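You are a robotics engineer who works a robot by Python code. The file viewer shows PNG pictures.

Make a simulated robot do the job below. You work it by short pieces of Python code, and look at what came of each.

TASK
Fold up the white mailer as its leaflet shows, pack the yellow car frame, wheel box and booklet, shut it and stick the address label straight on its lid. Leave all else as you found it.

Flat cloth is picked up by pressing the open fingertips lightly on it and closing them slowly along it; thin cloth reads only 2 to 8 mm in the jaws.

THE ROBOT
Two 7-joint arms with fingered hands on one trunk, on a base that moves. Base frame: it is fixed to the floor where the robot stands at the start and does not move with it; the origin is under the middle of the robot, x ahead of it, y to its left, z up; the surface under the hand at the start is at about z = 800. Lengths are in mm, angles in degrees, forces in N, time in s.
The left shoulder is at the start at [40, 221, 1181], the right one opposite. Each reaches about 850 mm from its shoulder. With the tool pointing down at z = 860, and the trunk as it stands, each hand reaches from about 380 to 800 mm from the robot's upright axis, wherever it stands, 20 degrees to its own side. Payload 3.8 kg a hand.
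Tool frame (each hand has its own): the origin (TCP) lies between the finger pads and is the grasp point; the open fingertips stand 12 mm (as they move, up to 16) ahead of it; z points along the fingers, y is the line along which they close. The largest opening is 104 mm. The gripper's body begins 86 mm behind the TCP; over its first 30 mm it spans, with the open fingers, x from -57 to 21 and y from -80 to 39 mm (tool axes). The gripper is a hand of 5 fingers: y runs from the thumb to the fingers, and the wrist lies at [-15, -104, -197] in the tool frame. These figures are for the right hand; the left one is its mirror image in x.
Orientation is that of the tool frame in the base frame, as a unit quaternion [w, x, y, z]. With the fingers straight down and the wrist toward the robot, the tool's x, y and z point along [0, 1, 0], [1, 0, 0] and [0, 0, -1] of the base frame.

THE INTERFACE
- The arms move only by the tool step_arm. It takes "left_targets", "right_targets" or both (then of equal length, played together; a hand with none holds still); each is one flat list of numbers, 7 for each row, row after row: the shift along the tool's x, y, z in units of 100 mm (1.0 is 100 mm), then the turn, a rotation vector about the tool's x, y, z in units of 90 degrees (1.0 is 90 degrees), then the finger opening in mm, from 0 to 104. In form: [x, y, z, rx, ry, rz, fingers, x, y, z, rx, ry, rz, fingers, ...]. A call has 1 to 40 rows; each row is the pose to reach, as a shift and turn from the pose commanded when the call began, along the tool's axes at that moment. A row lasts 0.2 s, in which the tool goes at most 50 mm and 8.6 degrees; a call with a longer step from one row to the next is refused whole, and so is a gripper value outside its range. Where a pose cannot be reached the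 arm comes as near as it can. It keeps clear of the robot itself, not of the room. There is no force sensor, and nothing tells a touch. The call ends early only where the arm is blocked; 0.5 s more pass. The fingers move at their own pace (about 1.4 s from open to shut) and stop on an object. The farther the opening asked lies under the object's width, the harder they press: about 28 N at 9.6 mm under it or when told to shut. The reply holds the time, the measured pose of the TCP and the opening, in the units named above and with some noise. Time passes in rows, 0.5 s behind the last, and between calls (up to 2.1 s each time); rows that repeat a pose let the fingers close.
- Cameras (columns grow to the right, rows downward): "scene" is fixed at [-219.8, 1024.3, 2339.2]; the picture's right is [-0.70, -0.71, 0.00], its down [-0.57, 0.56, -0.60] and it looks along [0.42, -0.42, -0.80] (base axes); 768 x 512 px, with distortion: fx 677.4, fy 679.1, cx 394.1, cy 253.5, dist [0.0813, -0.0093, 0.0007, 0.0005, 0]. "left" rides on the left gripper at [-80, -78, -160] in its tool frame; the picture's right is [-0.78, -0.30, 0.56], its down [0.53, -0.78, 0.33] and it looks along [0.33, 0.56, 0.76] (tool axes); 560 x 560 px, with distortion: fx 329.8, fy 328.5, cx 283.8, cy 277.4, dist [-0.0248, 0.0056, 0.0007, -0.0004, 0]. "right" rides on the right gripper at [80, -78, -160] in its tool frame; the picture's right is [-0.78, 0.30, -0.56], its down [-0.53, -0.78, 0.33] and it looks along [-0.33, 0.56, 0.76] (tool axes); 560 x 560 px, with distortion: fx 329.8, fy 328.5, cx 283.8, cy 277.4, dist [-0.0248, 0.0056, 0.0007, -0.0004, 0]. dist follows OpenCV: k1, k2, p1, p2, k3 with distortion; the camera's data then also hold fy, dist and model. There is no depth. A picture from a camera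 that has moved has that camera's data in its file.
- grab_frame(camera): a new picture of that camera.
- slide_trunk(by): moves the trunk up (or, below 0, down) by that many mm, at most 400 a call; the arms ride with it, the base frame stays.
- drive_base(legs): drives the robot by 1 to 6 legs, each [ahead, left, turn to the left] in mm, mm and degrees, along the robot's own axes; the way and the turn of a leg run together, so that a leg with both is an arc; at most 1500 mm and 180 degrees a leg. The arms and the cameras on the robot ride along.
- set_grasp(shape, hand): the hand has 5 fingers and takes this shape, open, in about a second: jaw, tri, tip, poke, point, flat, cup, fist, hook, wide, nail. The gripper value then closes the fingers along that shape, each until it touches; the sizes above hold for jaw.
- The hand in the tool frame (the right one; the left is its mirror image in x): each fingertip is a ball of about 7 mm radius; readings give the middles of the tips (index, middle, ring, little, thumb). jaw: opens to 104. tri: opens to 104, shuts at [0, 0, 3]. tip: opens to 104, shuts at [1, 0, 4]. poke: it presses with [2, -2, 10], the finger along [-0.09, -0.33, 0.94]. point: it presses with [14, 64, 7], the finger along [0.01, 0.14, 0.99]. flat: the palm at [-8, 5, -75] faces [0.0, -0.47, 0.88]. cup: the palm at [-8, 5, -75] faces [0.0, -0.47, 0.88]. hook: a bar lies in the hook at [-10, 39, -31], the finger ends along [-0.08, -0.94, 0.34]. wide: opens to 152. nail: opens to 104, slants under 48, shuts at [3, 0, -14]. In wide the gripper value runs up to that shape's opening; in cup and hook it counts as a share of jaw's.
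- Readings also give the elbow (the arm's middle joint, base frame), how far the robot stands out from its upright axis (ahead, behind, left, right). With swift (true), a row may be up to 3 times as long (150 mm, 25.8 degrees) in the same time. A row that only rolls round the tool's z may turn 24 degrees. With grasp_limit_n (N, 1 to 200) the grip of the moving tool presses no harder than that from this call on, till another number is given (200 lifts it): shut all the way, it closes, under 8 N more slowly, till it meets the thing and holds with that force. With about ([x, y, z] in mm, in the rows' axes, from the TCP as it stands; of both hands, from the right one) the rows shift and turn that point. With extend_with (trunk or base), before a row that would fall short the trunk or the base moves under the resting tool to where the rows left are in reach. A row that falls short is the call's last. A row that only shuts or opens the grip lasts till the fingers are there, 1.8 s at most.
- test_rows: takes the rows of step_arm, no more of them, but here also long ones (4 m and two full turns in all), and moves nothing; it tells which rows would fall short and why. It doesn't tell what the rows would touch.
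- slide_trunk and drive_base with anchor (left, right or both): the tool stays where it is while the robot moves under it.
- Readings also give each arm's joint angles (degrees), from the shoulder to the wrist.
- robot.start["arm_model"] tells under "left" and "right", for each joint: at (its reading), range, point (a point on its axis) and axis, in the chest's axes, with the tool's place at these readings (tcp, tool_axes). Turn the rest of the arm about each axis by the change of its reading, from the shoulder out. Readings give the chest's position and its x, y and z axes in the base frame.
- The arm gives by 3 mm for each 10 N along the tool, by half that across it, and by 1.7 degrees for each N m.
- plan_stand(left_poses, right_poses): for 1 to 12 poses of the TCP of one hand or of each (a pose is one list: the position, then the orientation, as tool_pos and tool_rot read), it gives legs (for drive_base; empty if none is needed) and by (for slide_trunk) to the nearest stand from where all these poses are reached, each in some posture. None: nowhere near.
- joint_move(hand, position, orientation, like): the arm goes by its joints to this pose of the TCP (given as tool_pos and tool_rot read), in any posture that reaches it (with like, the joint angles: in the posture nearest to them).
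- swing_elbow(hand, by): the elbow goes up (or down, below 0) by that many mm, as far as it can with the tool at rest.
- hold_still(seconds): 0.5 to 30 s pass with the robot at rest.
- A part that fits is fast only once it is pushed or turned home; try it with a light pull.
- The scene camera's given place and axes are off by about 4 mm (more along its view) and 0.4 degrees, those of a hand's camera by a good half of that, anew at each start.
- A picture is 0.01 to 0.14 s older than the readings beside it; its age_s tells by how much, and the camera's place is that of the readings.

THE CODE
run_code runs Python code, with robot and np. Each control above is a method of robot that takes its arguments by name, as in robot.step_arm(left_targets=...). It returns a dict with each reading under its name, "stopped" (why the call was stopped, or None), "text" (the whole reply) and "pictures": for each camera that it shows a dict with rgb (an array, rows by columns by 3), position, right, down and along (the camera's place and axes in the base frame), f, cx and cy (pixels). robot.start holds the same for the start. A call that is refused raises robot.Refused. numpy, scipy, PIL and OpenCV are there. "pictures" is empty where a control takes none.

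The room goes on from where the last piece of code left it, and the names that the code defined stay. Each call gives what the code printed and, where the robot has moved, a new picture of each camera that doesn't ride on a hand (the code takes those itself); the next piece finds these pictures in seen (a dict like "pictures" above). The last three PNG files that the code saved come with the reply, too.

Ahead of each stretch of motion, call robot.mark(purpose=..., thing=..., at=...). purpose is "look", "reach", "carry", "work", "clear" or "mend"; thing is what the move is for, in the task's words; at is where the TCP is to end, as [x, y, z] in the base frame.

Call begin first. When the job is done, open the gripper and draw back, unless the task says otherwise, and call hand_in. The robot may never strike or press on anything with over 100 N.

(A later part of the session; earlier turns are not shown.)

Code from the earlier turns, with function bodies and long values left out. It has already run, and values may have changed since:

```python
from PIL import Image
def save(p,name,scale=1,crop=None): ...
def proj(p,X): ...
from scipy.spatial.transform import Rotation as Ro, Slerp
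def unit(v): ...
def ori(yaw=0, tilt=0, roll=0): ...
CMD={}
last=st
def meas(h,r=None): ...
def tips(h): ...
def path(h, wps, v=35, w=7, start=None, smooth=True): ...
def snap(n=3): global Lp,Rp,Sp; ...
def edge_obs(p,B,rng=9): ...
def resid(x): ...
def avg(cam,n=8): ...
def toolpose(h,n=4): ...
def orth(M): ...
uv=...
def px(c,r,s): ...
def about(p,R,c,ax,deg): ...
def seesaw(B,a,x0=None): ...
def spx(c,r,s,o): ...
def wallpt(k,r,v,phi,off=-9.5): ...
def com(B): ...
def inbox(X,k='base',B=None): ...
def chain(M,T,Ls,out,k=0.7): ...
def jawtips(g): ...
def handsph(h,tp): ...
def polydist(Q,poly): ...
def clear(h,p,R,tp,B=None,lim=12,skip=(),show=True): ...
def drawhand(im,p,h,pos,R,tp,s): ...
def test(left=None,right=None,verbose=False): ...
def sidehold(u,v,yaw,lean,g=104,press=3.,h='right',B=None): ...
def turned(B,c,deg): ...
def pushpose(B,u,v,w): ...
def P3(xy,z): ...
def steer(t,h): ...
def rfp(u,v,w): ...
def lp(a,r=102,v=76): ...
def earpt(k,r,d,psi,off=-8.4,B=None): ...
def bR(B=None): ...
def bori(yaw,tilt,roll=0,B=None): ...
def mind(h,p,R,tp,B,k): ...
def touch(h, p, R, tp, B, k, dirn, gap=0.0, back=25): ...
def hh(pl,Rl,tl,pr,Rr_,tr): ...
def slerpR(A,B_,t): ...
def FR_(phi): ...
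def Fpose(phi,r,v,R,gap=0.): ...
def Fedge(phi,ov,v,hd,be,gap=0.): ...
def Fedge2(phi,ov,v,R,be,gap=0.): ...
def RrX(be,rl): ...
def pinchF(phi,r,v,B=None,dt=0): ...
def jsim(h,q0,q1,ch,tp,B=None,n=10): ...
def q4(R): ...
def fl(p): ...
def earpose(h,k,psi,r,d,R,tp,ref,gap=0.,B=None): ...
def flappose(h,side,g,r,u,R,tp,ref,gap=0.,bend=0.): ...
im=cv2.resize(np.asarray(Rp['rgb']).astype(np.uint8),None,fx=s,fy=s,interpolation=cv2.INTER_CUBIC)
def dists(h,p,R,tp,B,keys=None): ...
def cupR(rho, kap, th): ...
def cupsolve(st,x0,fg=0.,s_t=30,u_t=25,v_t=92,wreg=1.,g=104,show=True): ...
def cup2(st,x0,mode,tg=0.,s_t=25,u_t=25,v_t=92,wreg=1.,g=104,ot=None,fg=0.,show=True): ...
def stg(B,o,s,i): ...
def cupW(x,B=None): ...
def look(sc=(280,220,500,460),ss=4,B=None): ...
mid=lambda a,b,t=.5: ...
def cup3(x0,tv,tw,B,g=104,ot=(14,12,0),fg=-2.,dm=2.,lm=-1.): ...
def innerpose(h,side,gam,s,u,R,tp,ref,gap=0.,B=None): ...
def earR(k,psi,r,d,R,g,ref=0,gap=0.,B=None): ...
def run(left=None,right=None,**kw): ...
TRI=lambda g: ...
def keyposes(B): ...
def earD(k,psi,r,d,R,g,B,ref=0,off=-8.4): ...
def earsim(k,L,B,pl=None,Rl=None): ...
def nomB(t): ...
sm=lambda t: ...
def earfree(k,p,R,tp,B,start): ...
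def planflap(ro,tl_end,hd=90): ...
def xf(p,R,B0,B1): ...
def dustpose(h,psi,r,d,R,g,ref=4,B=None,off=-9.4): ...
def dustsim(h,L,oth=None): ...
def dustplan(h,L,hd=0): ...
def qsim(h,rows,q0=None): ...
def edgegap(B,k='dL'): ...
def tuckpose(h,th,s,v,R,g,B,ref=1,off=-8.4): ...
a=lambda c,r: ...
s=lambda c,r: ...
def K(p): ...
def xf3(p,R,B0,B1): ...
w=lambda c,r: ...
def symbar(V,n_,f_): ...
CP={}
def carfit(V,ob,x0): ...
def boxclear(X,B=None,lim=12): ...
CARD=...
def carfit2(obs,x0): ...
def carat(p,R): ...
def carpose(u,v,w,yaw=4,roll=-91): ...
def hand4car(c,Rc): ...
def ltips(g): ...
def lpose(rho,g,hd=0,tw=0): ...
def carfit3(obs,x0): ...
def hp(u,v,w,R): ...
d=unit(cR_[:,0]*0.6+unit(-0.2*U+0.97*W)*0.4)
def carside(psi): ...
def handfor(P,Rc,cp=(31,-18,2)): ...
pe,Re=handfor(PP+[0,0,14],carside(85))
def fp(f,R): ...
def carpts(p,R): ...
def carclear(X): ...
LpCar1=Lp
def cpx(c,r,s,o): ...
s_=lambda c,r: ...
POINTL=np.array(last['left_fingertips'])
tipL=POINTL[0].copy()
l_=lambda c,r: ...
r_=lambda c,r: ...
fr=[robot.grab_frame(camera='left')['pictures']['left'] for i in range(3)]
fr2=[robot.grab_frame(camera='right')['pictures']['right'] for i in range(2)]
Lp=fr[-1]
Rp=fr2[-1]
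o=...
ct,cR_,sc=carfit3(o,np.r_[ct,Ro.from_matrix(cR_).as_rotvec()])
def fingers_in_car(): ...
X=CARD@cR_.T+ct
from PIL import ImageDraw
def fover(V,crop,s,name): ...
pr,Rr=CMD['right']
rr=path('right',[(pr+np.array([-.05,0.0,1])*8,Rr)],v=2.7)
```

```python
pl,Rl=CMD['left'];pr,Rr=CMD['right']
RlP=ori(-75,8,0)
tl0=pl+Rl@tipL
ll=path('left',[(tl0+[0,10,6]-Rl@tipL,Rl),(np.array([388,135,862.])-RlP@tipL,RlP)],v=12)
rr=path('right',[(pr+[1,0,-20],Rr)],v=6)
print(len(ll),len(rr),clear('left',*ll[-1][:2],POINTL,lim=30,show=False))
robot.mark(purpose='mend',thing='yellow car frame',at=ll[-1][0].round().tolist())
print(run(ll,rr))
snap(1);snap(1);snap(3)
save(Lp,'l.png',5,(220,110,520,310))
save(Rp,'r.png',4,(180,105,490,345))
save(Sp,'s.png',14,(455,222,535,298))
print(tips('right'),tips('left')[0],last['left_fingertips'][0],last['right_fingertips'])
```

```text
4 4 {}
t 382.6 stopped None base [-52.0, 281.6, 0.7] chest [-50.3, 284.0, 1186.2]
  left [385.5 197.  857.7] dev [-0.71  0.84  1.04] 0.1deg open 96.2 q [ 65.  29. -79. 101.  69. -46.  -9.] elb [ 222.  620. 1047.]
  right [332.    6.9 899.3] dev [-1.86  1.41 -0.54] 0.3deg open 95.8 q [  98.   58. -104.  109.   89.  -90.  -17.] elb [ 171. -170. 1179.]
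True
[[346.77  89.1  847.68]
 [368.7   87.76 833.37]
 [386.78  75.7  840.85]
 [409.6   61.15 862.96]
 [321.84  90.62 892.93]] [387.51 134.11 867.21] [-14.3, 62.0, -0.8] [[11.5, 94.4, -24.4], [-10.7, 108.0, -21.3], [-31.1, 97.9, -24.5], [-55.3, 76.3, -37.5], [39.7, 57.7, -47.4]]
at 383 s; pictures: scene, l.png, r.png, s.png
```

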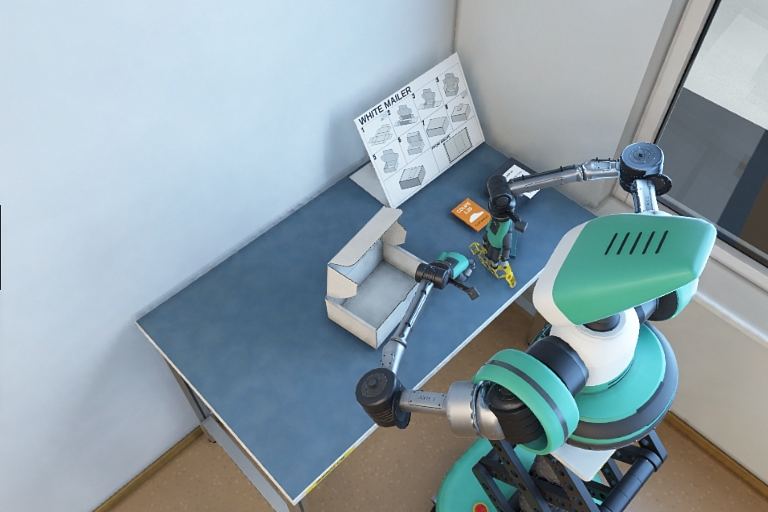

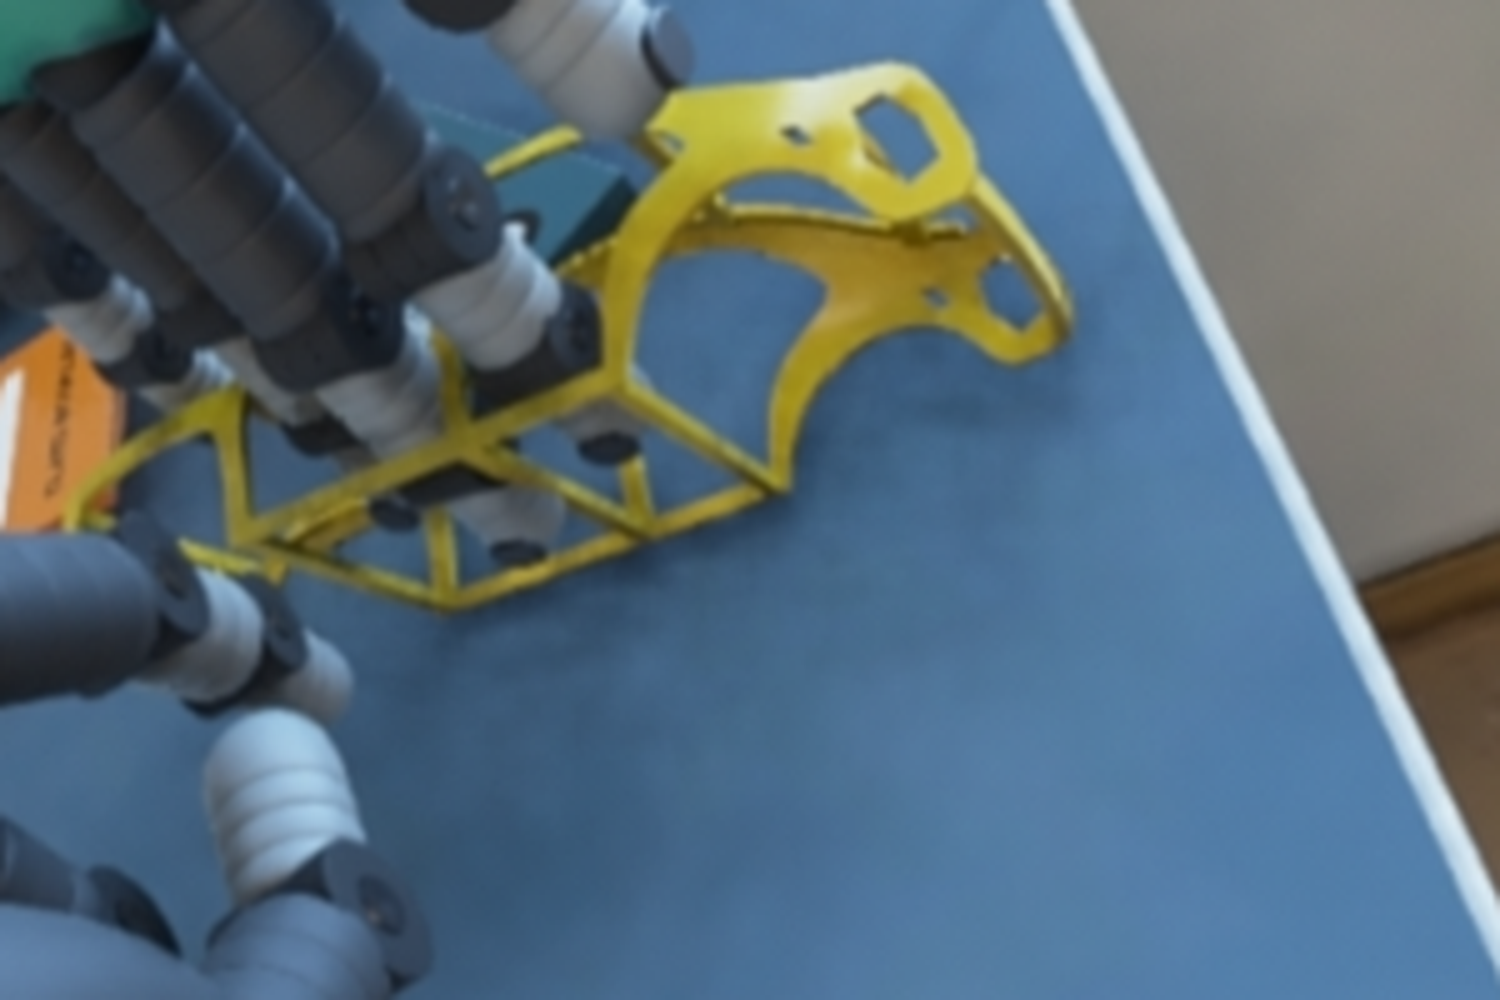

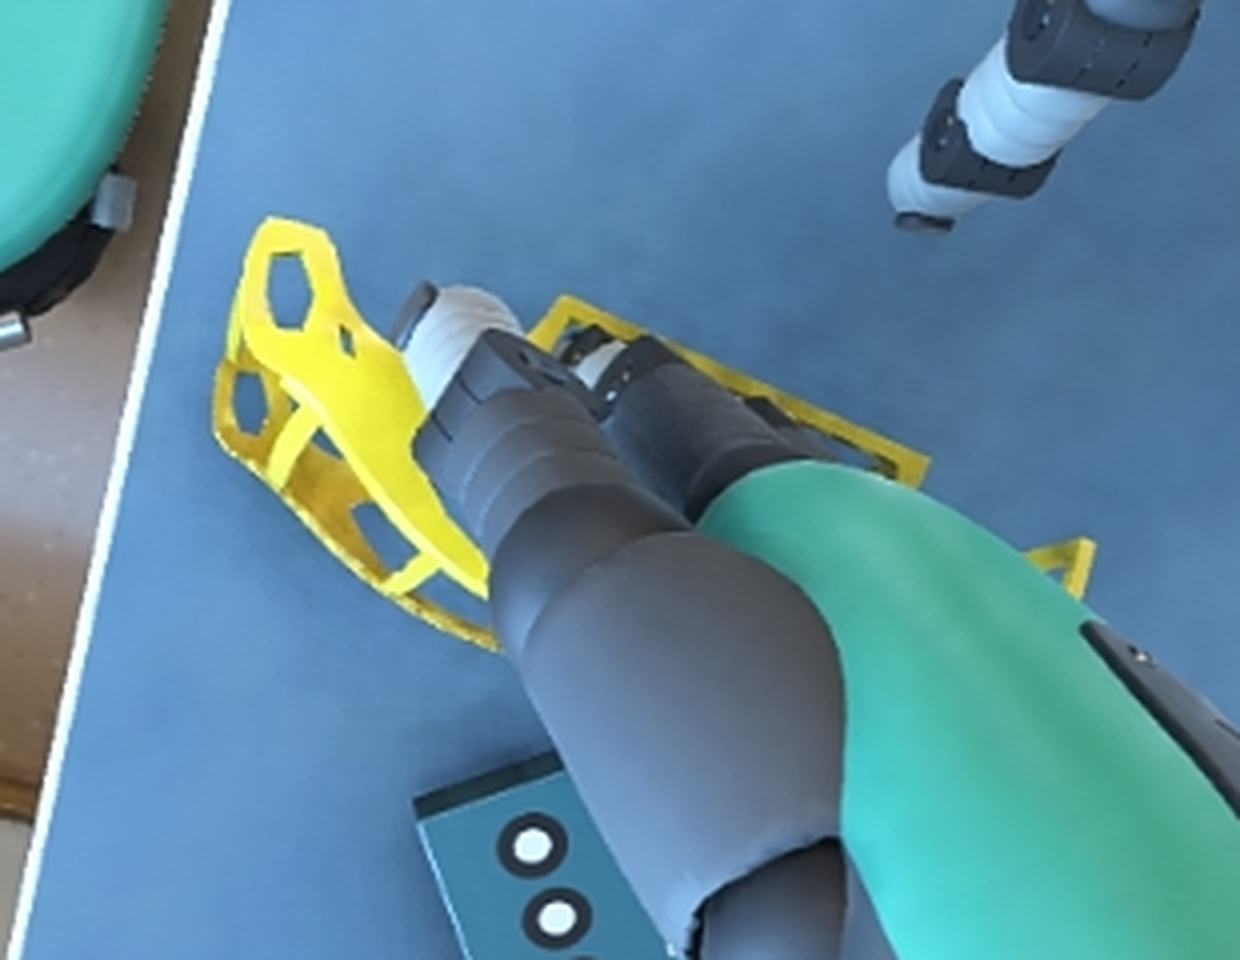

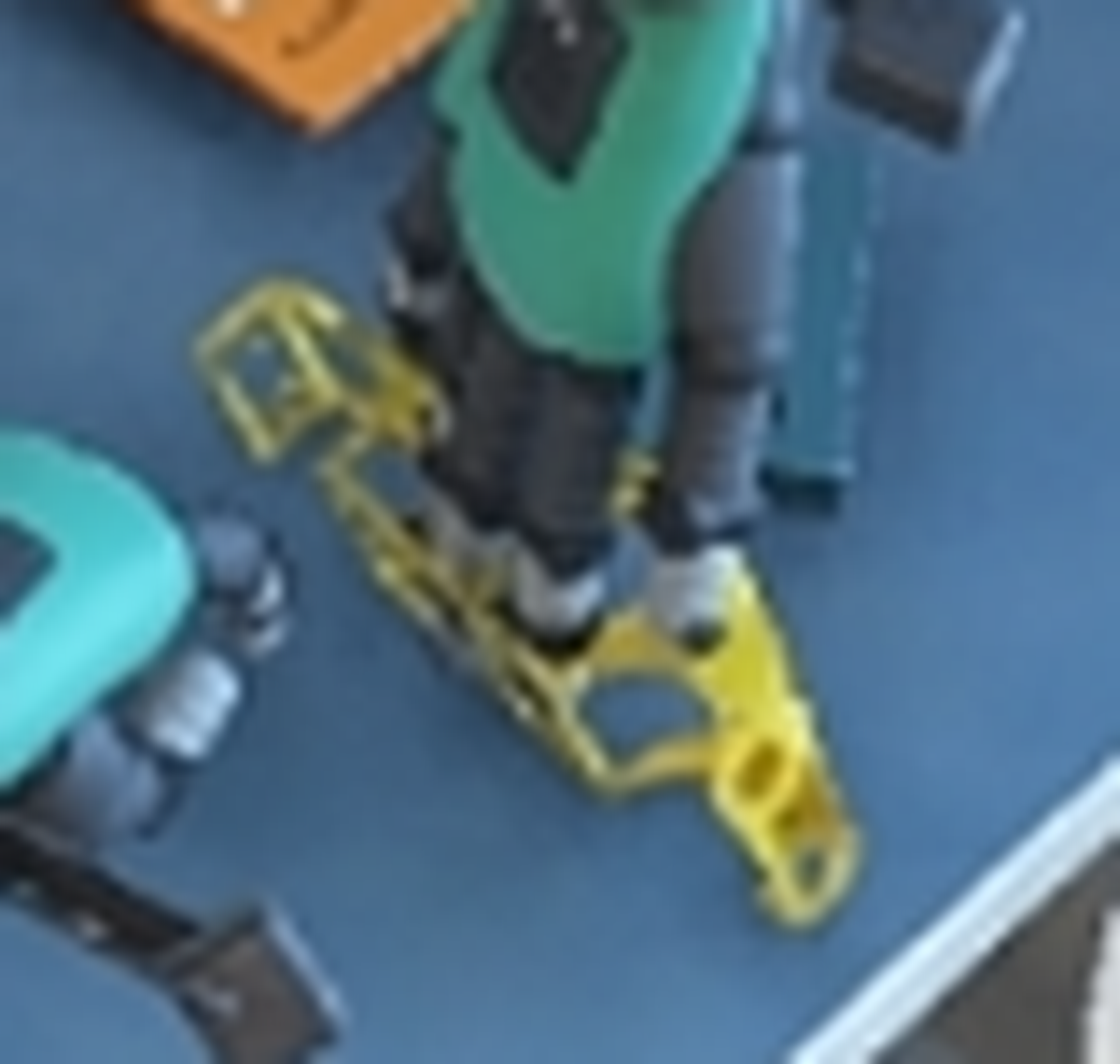

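```python
s_=lambda c,r:cpx(c,r,14,(455,222))
o=[(Lp,'sillRF',l_(617,385)),(Lp,'BbotF',l_(462,442)),(Lp,'sillFF',l_(240,540)),(Lp,'sillR',l_(783,485)),(Lp,'Bbot',l_(648,528)),(Lp,'sillF',l_(448,603)),(Lp,'noseF',l_(70,522)),(Lp,'noseN',l_(277,572)),
(Rp,'sillRF',r_(568,302)),(Rp,'sillFF',r_(920,462)),(Rp,'noseF',r_(1087,545)),(Rp,'bootF',r_(310,400)),(Rp,'bootN',r_(278,480)),(Rp,'rrF',r_(440,560)),(Rp,'rrN',r_(392,590)),
(Sp,'sillFF',s_(330,470)),(Sp,'sillR',s_(615,780)),(Sp,'sillF',s_(385,575)),(Sp,'noseF',s_(205,352)),(Sp,'noseN',s_(268,452))]
ct,cR_,sc=carfit3(o,np.r_[ct,Ro.from_matrix(cR_).as_rotvec()])
print(ct,cR_)
for k in CP: print(k,(cR_@(CP[k]*sc)+ct).round(1),end='; ')
print()
for k,v in fingers_in_car().items(): print(k,v.round(0).tolist())
save(Lp,'l.png',12,(260,150,360,240))
save(Rp,'r.png',12,(300,160,420,240))
```

```text
res [-0.7 -1.5 -1.2  0.3 -1.2 -2.9 -3.8 -2.5 -5.5 -1.9 -2.7 -3.5 -0.9 11.2 -1.2 10.4 -2.9  1.3 -4.1  0.4 -3.3  4.8  0.7 -1.3  0.6 -0.9 -3.4 -5.1 -3.  -1.8 -0.3
 -0.8 -0.2 -0.5  0.7 -1.4  0.7 -1.8  1.1 -2.2] scale 1.004
[363.09  82.14 830.2 ] [[ 0.03 -0.99 -0.13]
 [ 0.44  0.13 -0.89]
 [ 0.9  -0.03  0.44]]
rrN [326.2  41.1 831. ]; rrF [327.9  56.9 863.7]; bootN [303.2  54.3 819.9]; bootF [304.2  74.3 861.2]; frN [360.2  36.4 832.7]; frF [367.1  51.  864.7]; sillR [337.   70.9 801.8]; Bbot [362.5  68.2 803.9]; sillF [401.3  62.4 803.5]; Btop [350.5  36.  829.8]; front [433.9  39.2 814.2]; sillRF [338.6  98.1 857.8]; BbotF [364.   94.2 857.4]; sillFF [403.   90.  860.4]; BtopF [351.6  54.2 867.3]; noseF [439.   81.9 861.6]; tailF [290.6 100.7 855.7]; noseN [437.4  55.6 807.4]; tailN [289.2  75.3 803.3]; 
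index [[91.0, 4.0, 48.0], [60.0, 7.0, 16.0], [36.0, 12.0, 5.0], [18.0, 16.0, 4.0]]
middle [[83.0, -14.0, 50.0], [44.0, -10.0, 23.0], [21.0, -7.0, 6.0], [5.0, -5.0, -4.0]]
ring [[81.0, -33.0, 55.0], [48.0, -31.0, 24.0], [25.0, -28.0, 12.0], [7.0, -25.0, 7.0]]
little [[83.0, -49.0, 65.0], [58.0, -52.0, 37.0], [37.0, -51.0, 28.0], [22.0, -50.0, 27.0]]
at 383 s; pictures: l.png, r.png
```

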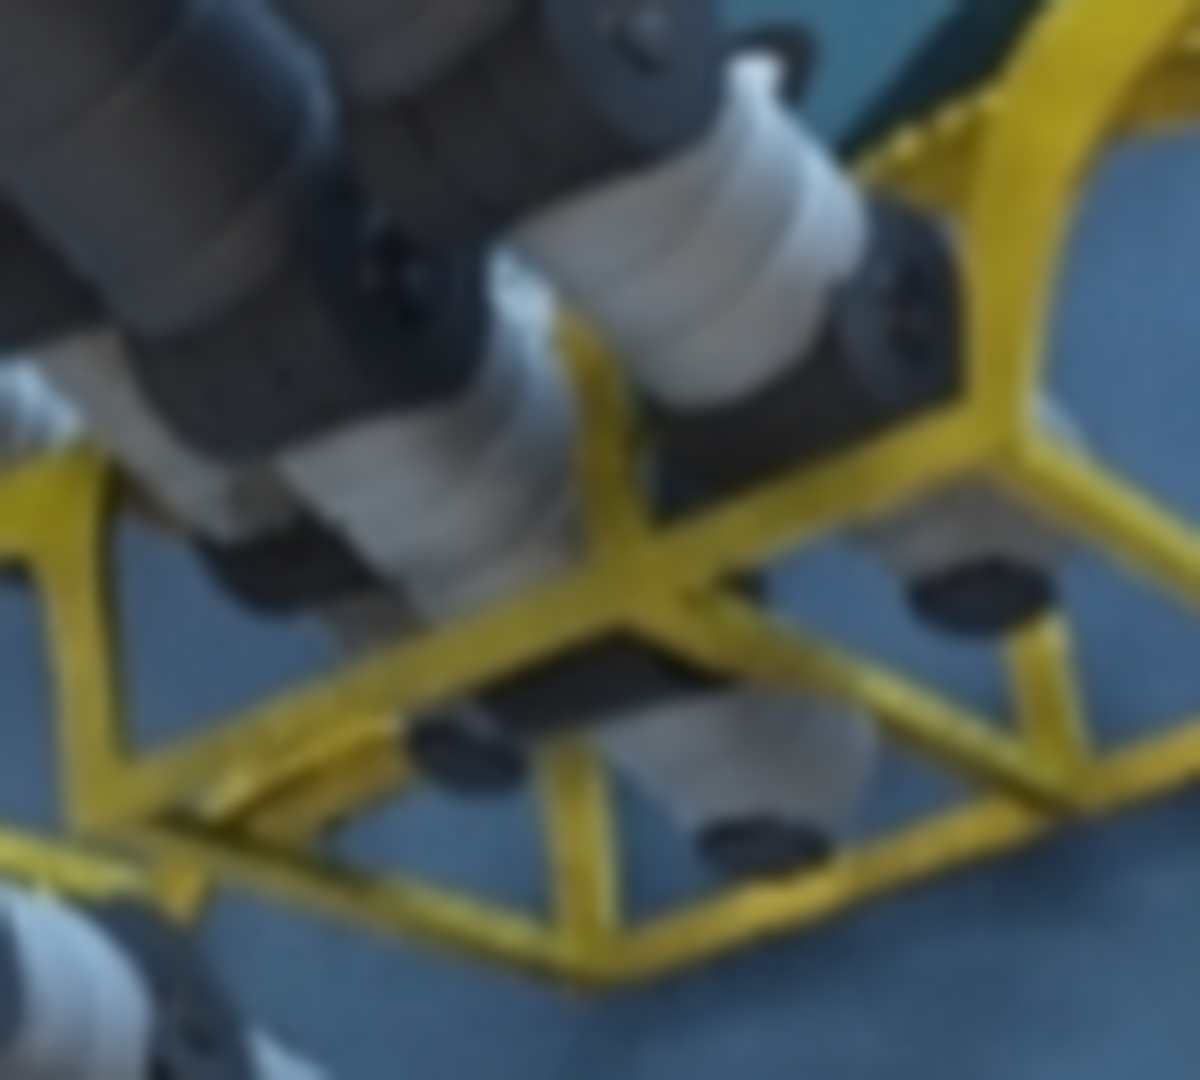

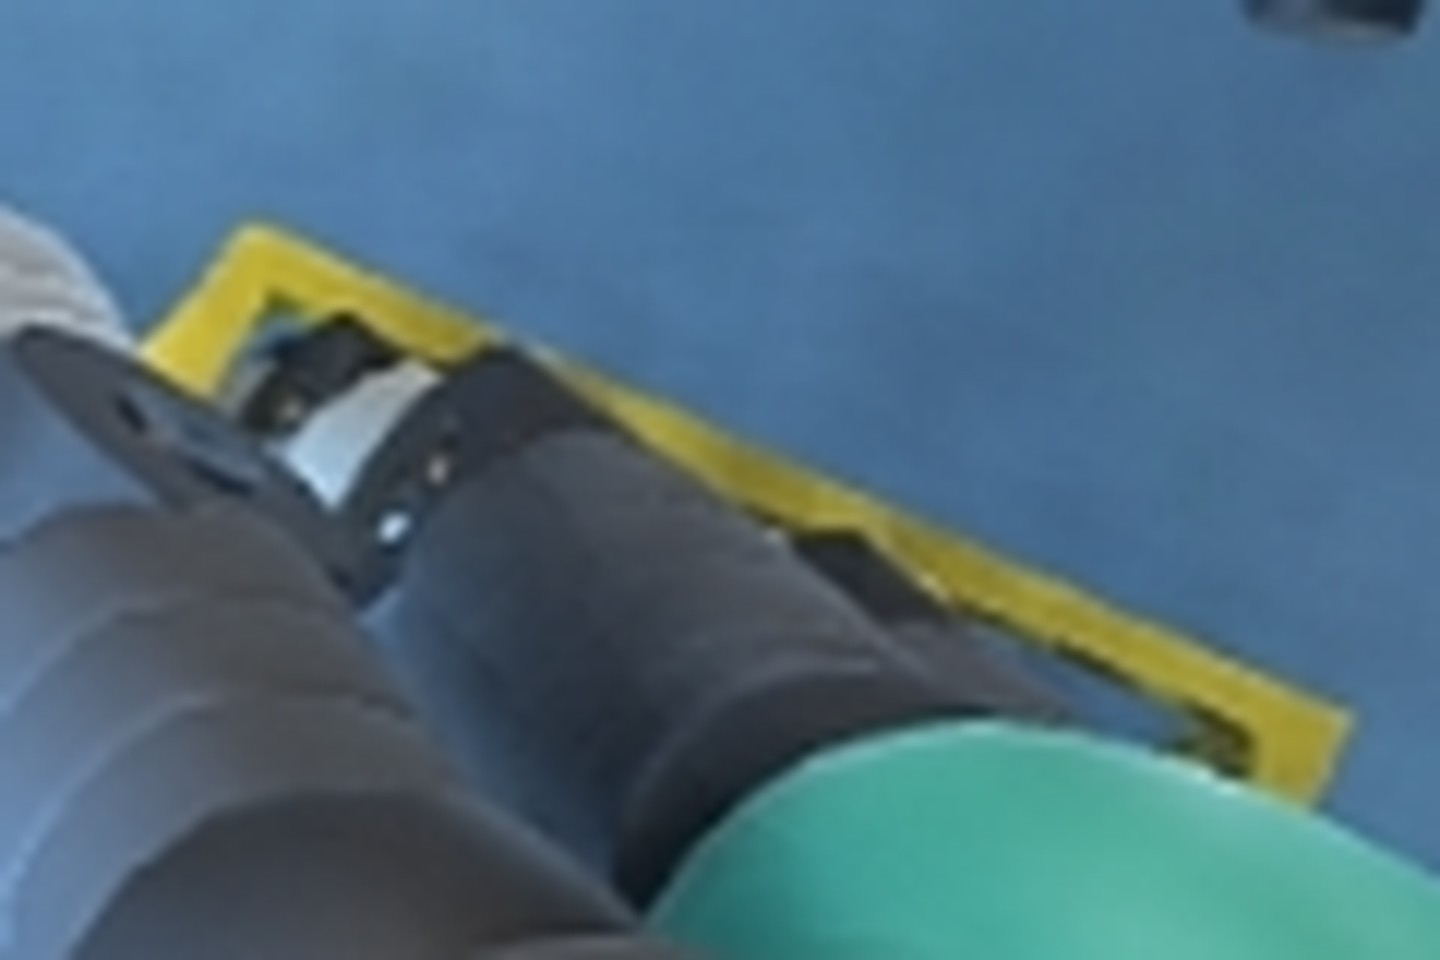

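```python
pr,Rr=CMD['right']
hook=np.array([364,86,860.]);axl=unit(np.array([-0.99,0.13,0]))
p1,R1=about(pr,Rr,hook,axl,-10)
if (p1+R1@[-15,-104,-197])[1]>(pr+Rr@[-15,-104,-197])[1]: p1,R1=about(pr,Rr,hook,axl,10)
p1=p1+[0,12,9]
rr=path('right',[(pr+[0,2,7],Rr),(p1,R1)],v=8,w=4)
pl,Rl=CMD['left']
ll=path('left',[(pl+[0,10,-10],Rl)],v=5)
print(len(rr),p1,qsim('right',rr))
robot.mark(purpose='mend',thing='yellow car frame',at=p1.round().tolist())
print(run(ll,rr))
snap(1);snap(1);snap(3)
save(Lp,'l.png',5,(220,110,520,310))
save(Rp,'r.png',4,(180,105,490,345))
save(Sp,'s.png',14,(455,222,535,298))
print(tips('right'),tips('left')[0],last['left_fingertips'][0],last['right_fingertips'])
```

```text
4 [333.12  11.89 893.69] ('emax 0 mmin 24 dq 2', array([ 91.,  64., -96., 110.,  91., -85., -23.]))
t 384.1 stopped None base [-52.0, 281.6, 0.7] chest [-50.3, 283.8, 1186.1]
  left [385.6 207.8 846. ] dev [-0.61  1.64 -0.66] 0.2deg open 96.2 q [ 64.  31. -79. 101.  70. -45. -11.] elb [ 214.  629. 1046.]
  right [330.2  12.9 894.7] dev [-2.92  1.01  1.01] 0.3deg open 0.0 q [  96.   64. -101.  111.   93.  -83.  -23.] elb [ 152. -184. 1174.]
True
[[345.22 103.65 857.84]
 [365.23 103.56 844.15]
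 [390.44  89.27 850.81]
 [408.46  75.22 869.89]
 [319.92  96.52 902.05]] [387.74 144.92 855.52] [-14.3, 62.0, -0.8] [[12.5, 95.1, -24.9], [-8.0, 107.3, -20.6], [-35.4, 97.2, -26.2], [-54.3, 78.3, -39.3], [39.7, 57.7, -47.4]]
at 385 s; pictures: scene, l.png, r.png, s.png
```

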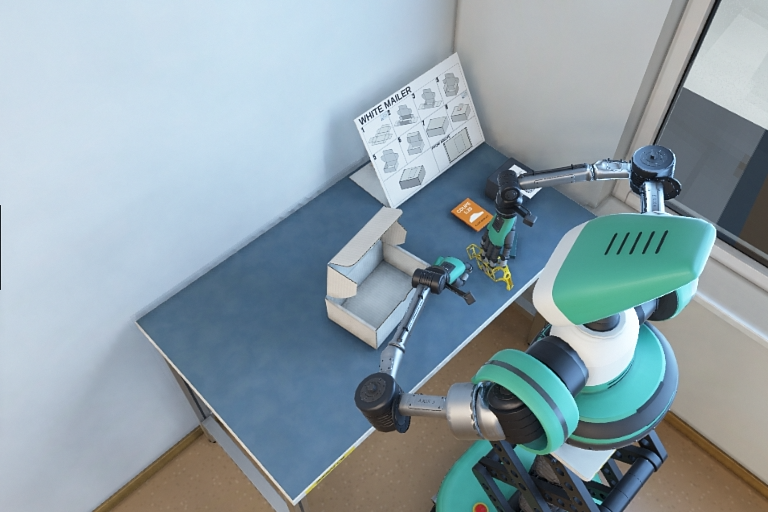

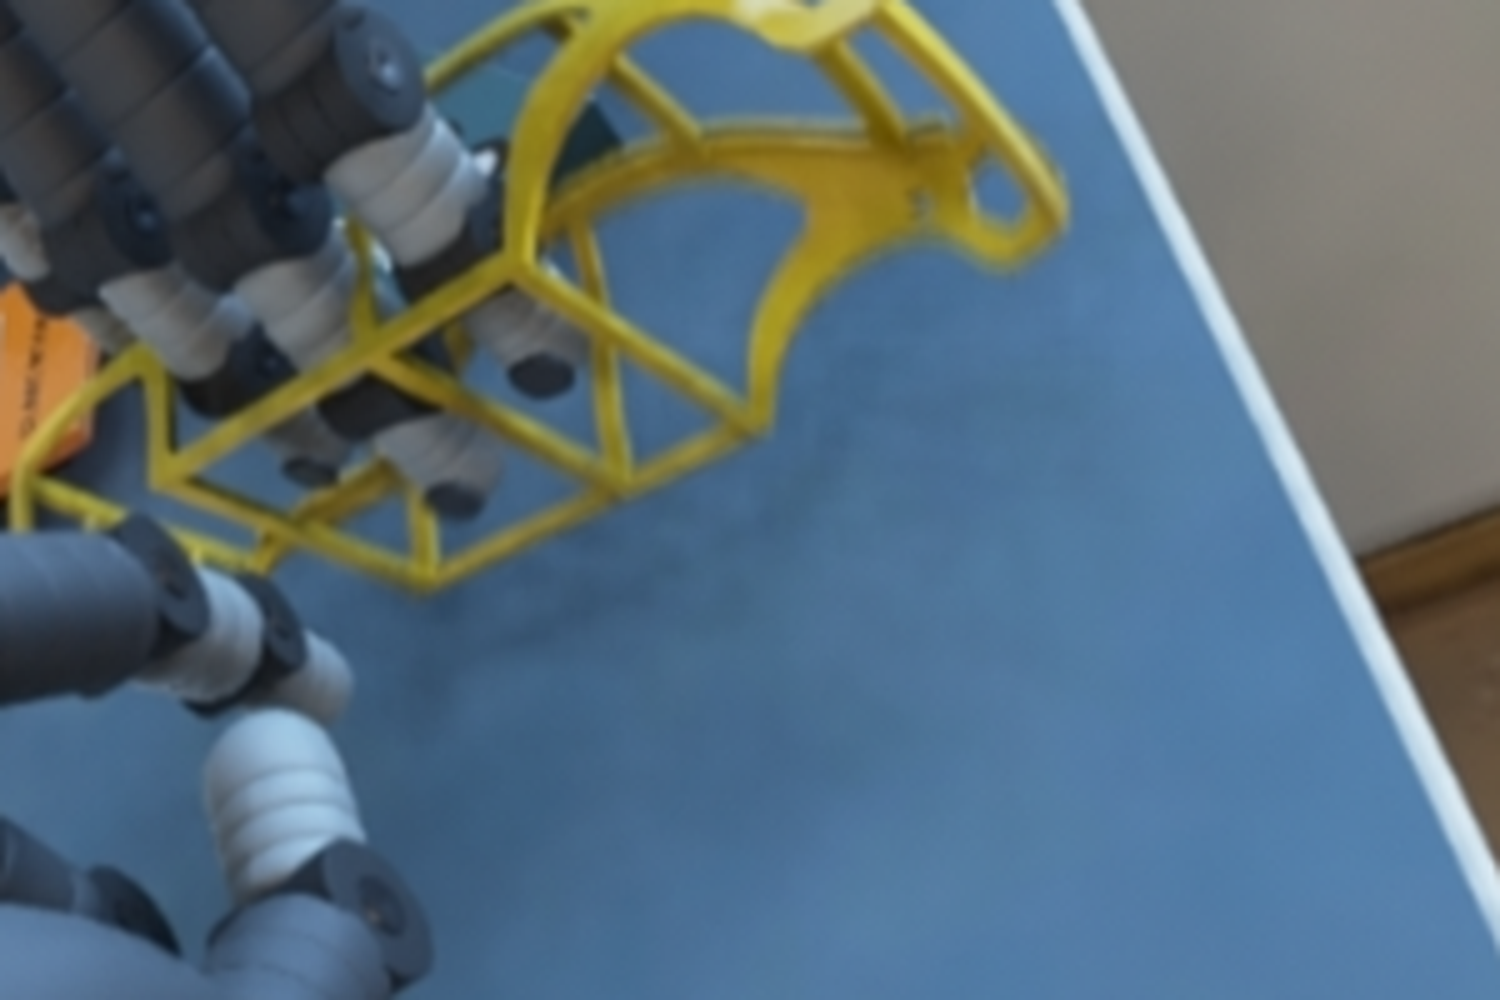

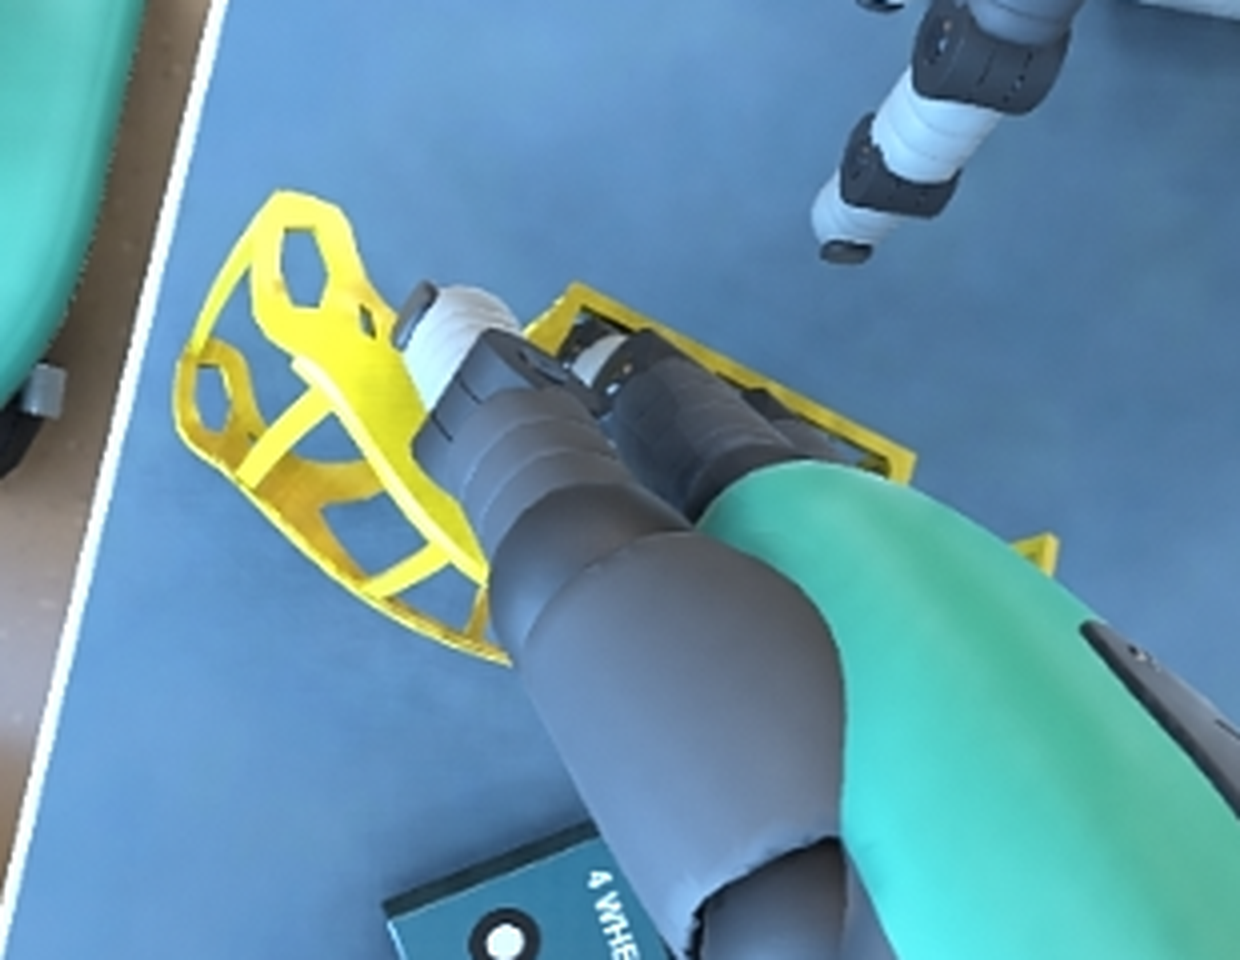

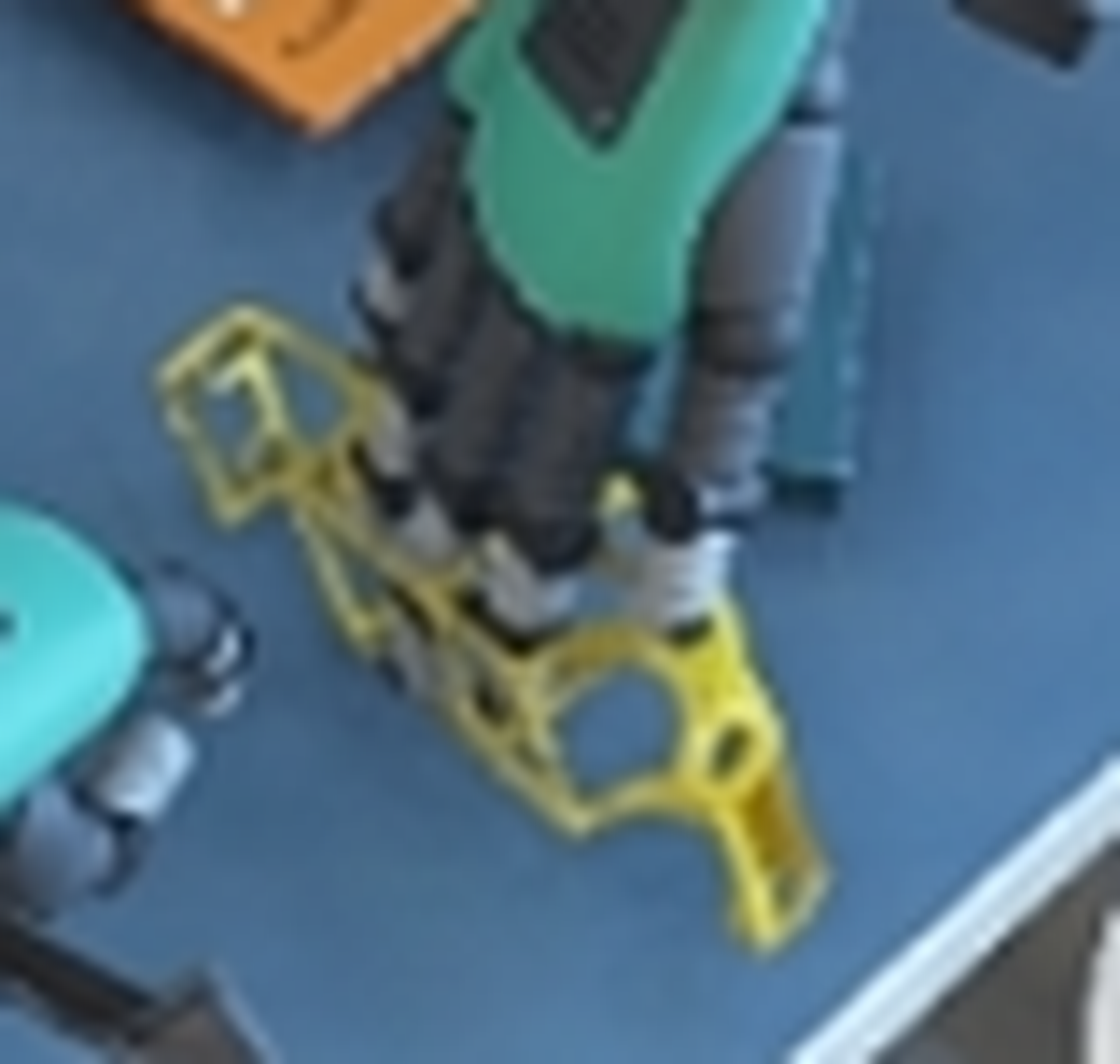

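```python
snap(1)
save(Lp,'l.png',5,(220,80,520,280))
save(Rp,'r.png',4,(180,105,490,345))
print(last['right_fingertips'])
for i in range(3):
    r=robot.grab_frame(camera='left'); print(r.get('time'),r.get('right_fingertips'))
```

```text
[[12.5, 95.1, -24.9], [-8.0, 107.3, -20.6], [-35.4, 97.2, -26.2], [-54.3, 78.3, -39.3], [39.7, 57.7, -47.4]]
None None
None None
None None
at 386 s; pictures: l.png, r.png
```

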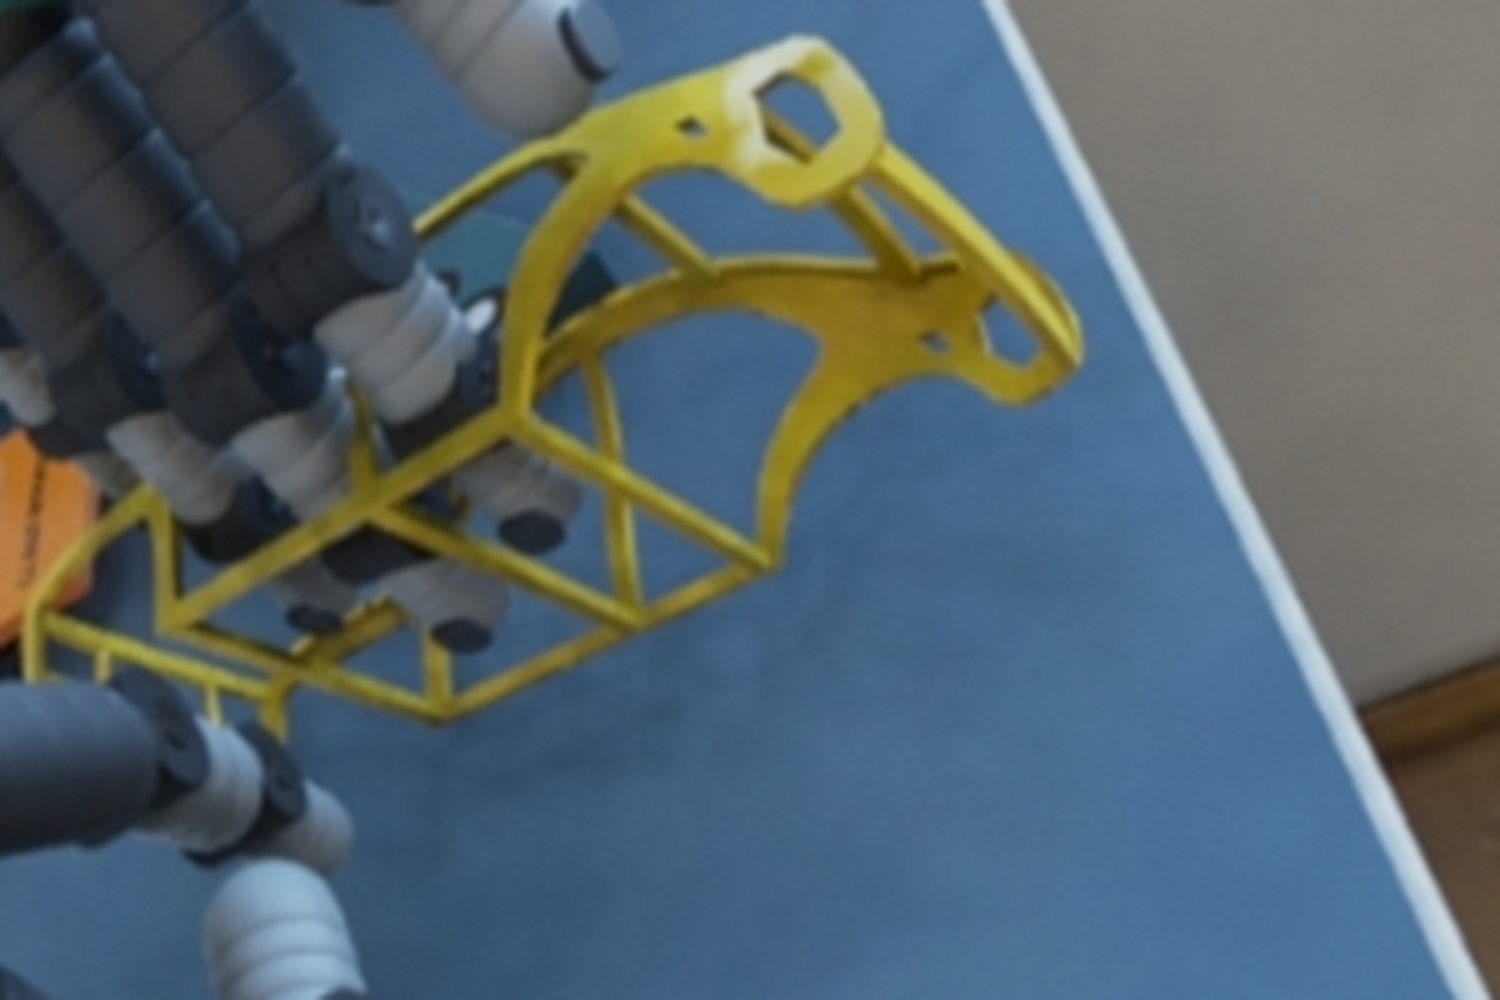

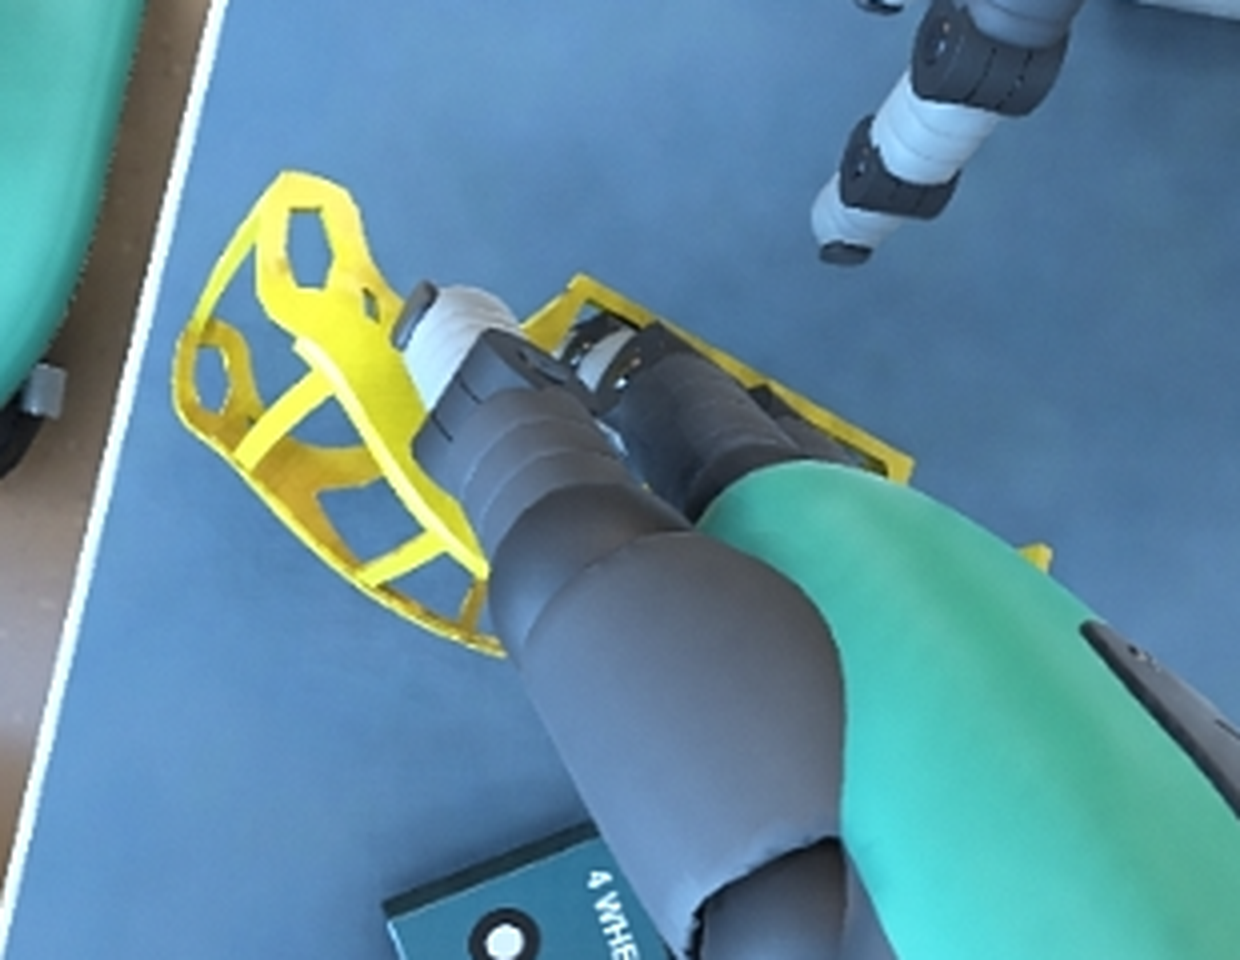

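```python
l_=lambda c,r:cpx(c,r,5,(220,80))
o=[(Lp,'sillRF',l_(518,420)),(Lp,'BbotF',l_(368,505)),(Lp,'sillFF',l_(172,622)),(Lp,'sillR',l_(768,560)),(Lp,'Bbot',l_(635,618)),(Lp,'sillF',l_(440,712)),(Lp,'bootN',l_(910,270)),(Lp,'rrN',l_(712,270)),
(Rp,'sillRF',r_(582,283)),(Rp,'sillFF',r_(905,465)),(Rp,'bootF',r_(322,375)),(Rp,'bootN',r_(243,460)),(Rp,'rrF',r_(450,545)),(Rp,'rrN',r_(367,582)),(Rp,'Btop',r_(468,635))]
ct,cR_,sc=carfit3(o,np.r_[ct,Ro.from_matrix(cR_).as_rotvec()])
print(ct,cR_)
for k in CP: print(k,(cR_@(CP[k]*sc)+ct).round(1),end='; ')
print()
for k,v in fingers_in_car().items(): print(k,v.round(0).tolist())
```

```text
res [-0.1 -1.4  0.4  1.1 -1.4  0.8  1.1 -0.6 -2.2  1.2  0.5  0.9 -1.1 -0.2 -0.2 -0.5 -0.4  2.1 -0.3 -0.1  1.4  0.   0.7  0.6 -1.9 -2.6 -2.6 -0.7  0.2  0.5] scale 1.019
[359.64 100.29 842.41] [[ 0.17 -0.98 -0.1 ]
 [ 0.31  0.15 -0.94]
 [ 0.93  0.13  0.33]]
rrN [321.   59.8 843.4]; rrF [328.2  71.1 877.7]; bootN [296.9  75.  837.5]; bootF [304.8  89.5 881.1]; frN [355.2  54.1 839.3]; frF [367.4  64.3 872. ]; sillR [328.8  93.5 816.6]; Bbot [354.6  89.9 814.5]; sillF [393.3  83.2 807.5]; Btop [345.   54.2 837.8]; front [426.5  57.8 810.2]; sillRF [339.7 113.1 875.6]; BbotF [365.  108.7 870.9]; sillFF [404.4 103.2 867.5]; BtopF [352.4  67.4 877.4]; noseF [440.4  94.1 862.3]; tailF [291.5 117.  881. ]; noseN [429.8  75.1 805.1]; tailN [281.3  98.6 825.8]; 
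index [[84.0, 17.0, 53.0], [55.0, 14.0, 19.0], [31.0, 15.0, 7.0], [13.0, 17.0, 3.0]]
middle [[78.0, -3.0, 55.0], [41.0, -4.0, 26.0], [19.0, -4.0, 9.0], [4.0, -5.0, -3.0]]
ring [[79.0, -21.0, 61.0], [51.0, -28.0, 26.0], [27.0, -30.0, 14.0], [10.0, -31.0, 10.0]]
little [[84.0, -37.0, 72.0], [61.0, -44.0, 41.0], [41.0, -47.0, 31.0], [26.0, -48.0, 28.0]]
at 386 s; pictures: none, as the robot has not moved
```

```python
pr,Rr=CMD['right']
pm,Rm=meas('right')
hook=cR_@[27,-4,13]+ct;print(hook)
hk=Rm.T@(hook-pm)   # hook in tool
zc=unit(np.array([-0.15,-0.99,0]))  # toward roof
h1=np.array([368,118,hook[2]-13]);h2=h1+zc*15+[0,0,0.5];h3=h1+zc*30+[0,0,-1]
Ra=Rr;Rb=slerpR(Rr,Re,.5);Rc_=Re
rr=path('right',[(hook+[2,18,0]-Ra@hk,Ra),(h1-Ra@hk,Ra,None,7),(h2-Rb@hk,Rb,None,7),(h3-Rc_@hk,Rc_,None,7)],v=12,w=3)
pl,Rl=CMD['left']
RlP=ori(-90,0,0);tipL=np.array([-14.2,61,1.])
ll=path('left',[(np.array([392,152,845.])-RlP@tipL,RlP)],v=5,w=3)
print(len(rr),len(ll),clear('left',*ll[-1][:2],POINTL,lim=40,show=False),qsim('left',ll))
tR=np.array(last['right_fingertips'])
print(min(hh(*ll[min(i,len(ll)-1)][:2],POINTL,*rr[i][:2],tR) for i in range(len(rr))))
pp=np.array([392,112,810.])-RlP@tipL;print(clear('left',pp,RlP,POINTL,lim=40,show=False))
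```

```text
[366.89  95.87 871.43]
8 6 {'F': ('thumb2', 20), 'eFR': ('thumb2', 20), 'oR': ('thumb2', 20), 'sR': ('thumb2', 24), 'iR': ('thumb2', 25), 'table': ('index3', 36)} ('emax 0 mmin 45 dq 4', array([ 69.,  22., -78.,  86.,  85., -58., -35.]))
(33, 'index3', 'ring2')
{'F': ('palm', 18), 'eFR': ('palm', 20), 'oR': ('palm', 18), 'sR': ('palm', 19), 'iR': ('palm', 21), 'table': ('index3', 1)}
at 386 s; pictures: none, as the robot has not moved
```

```python
RlP=ori(-82,0,0)
ll=path('left',[(np.array([388,150,845.])-RlP@tipL,RlP)],v=5,w=3)
print(clear('left',*ll[-1][:2],POINTL,lim=40,show=False),clear('left',np.array([390,112,810.])-RlP@tipL,RlP,POINTL,lim=40,show=False))
robot.mark(purpose='mend',thing='yellow car frame',at=rr[-1][0].round().tolist())
print(run(ll,rr))
snap(1);snap(1)
save(Lp,'l.png',5,(220,80,520,280))
save(Rp,'r.png',4,(180,105,490,345))
save(Sp,'s.png',14,(455,222,535,298))
print(tips('right'),tips('left')[0],last['left_fingertips'][0],last['right_fingertips'])
```

```text
{'F': ('thumb2', 31), 'eFR': ('thumb2', 31), 'oR': ('thumb2', 31), 'sR': ('little1', 32), 'iR': ('palm', 36), 'table': ('index3', 36)} {'F': ('palm', 22), 'eFR': ('palm', 24), 'oR': ('palm', 22), 'sR': ('palm', 25), 'iR': ('palm', 27), 'table': ('index3', 1)}
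t 387.7 stopped None base [-52.0, 281.6, 0.7] chest [-50.2, 283.8, 1186.1]
  left [392.1 215.1 846.2] dev [-1.47  2.72  0.2 ] 0.3deg open 96.2 q [ 68.  26. -80.  94.  77. -54. -20.] elb [ 235.  609. 1060.]
  right [325.3  12.1 895.9] dev [-1.98  1.51  0.85] 0.2deg open 0.0 q [  96.   58. -103.  110.   88.  -90.  -16.] elb [ 173. -169. 1176.]
True
[[339.42  95.23 843.83]
 [360.37  91.77 829.1 ]
 [381.41  77.99 836.48]
 [400.48  60.4  858.76]
 [315.06  95.77 889.13]] [386.47 151.72 846.71] [-14.3, 62.0, -0.8] [[12.5, 95.1, -24.9], [-9.6, 107.5, -19.8], [-33.4, 96.9, -22.7], [-55.3, 72.5, -32.4], [39.7, 57.7, -47.4]]
at 388 s; pictures: scene, l.png, r.png, s.png
```

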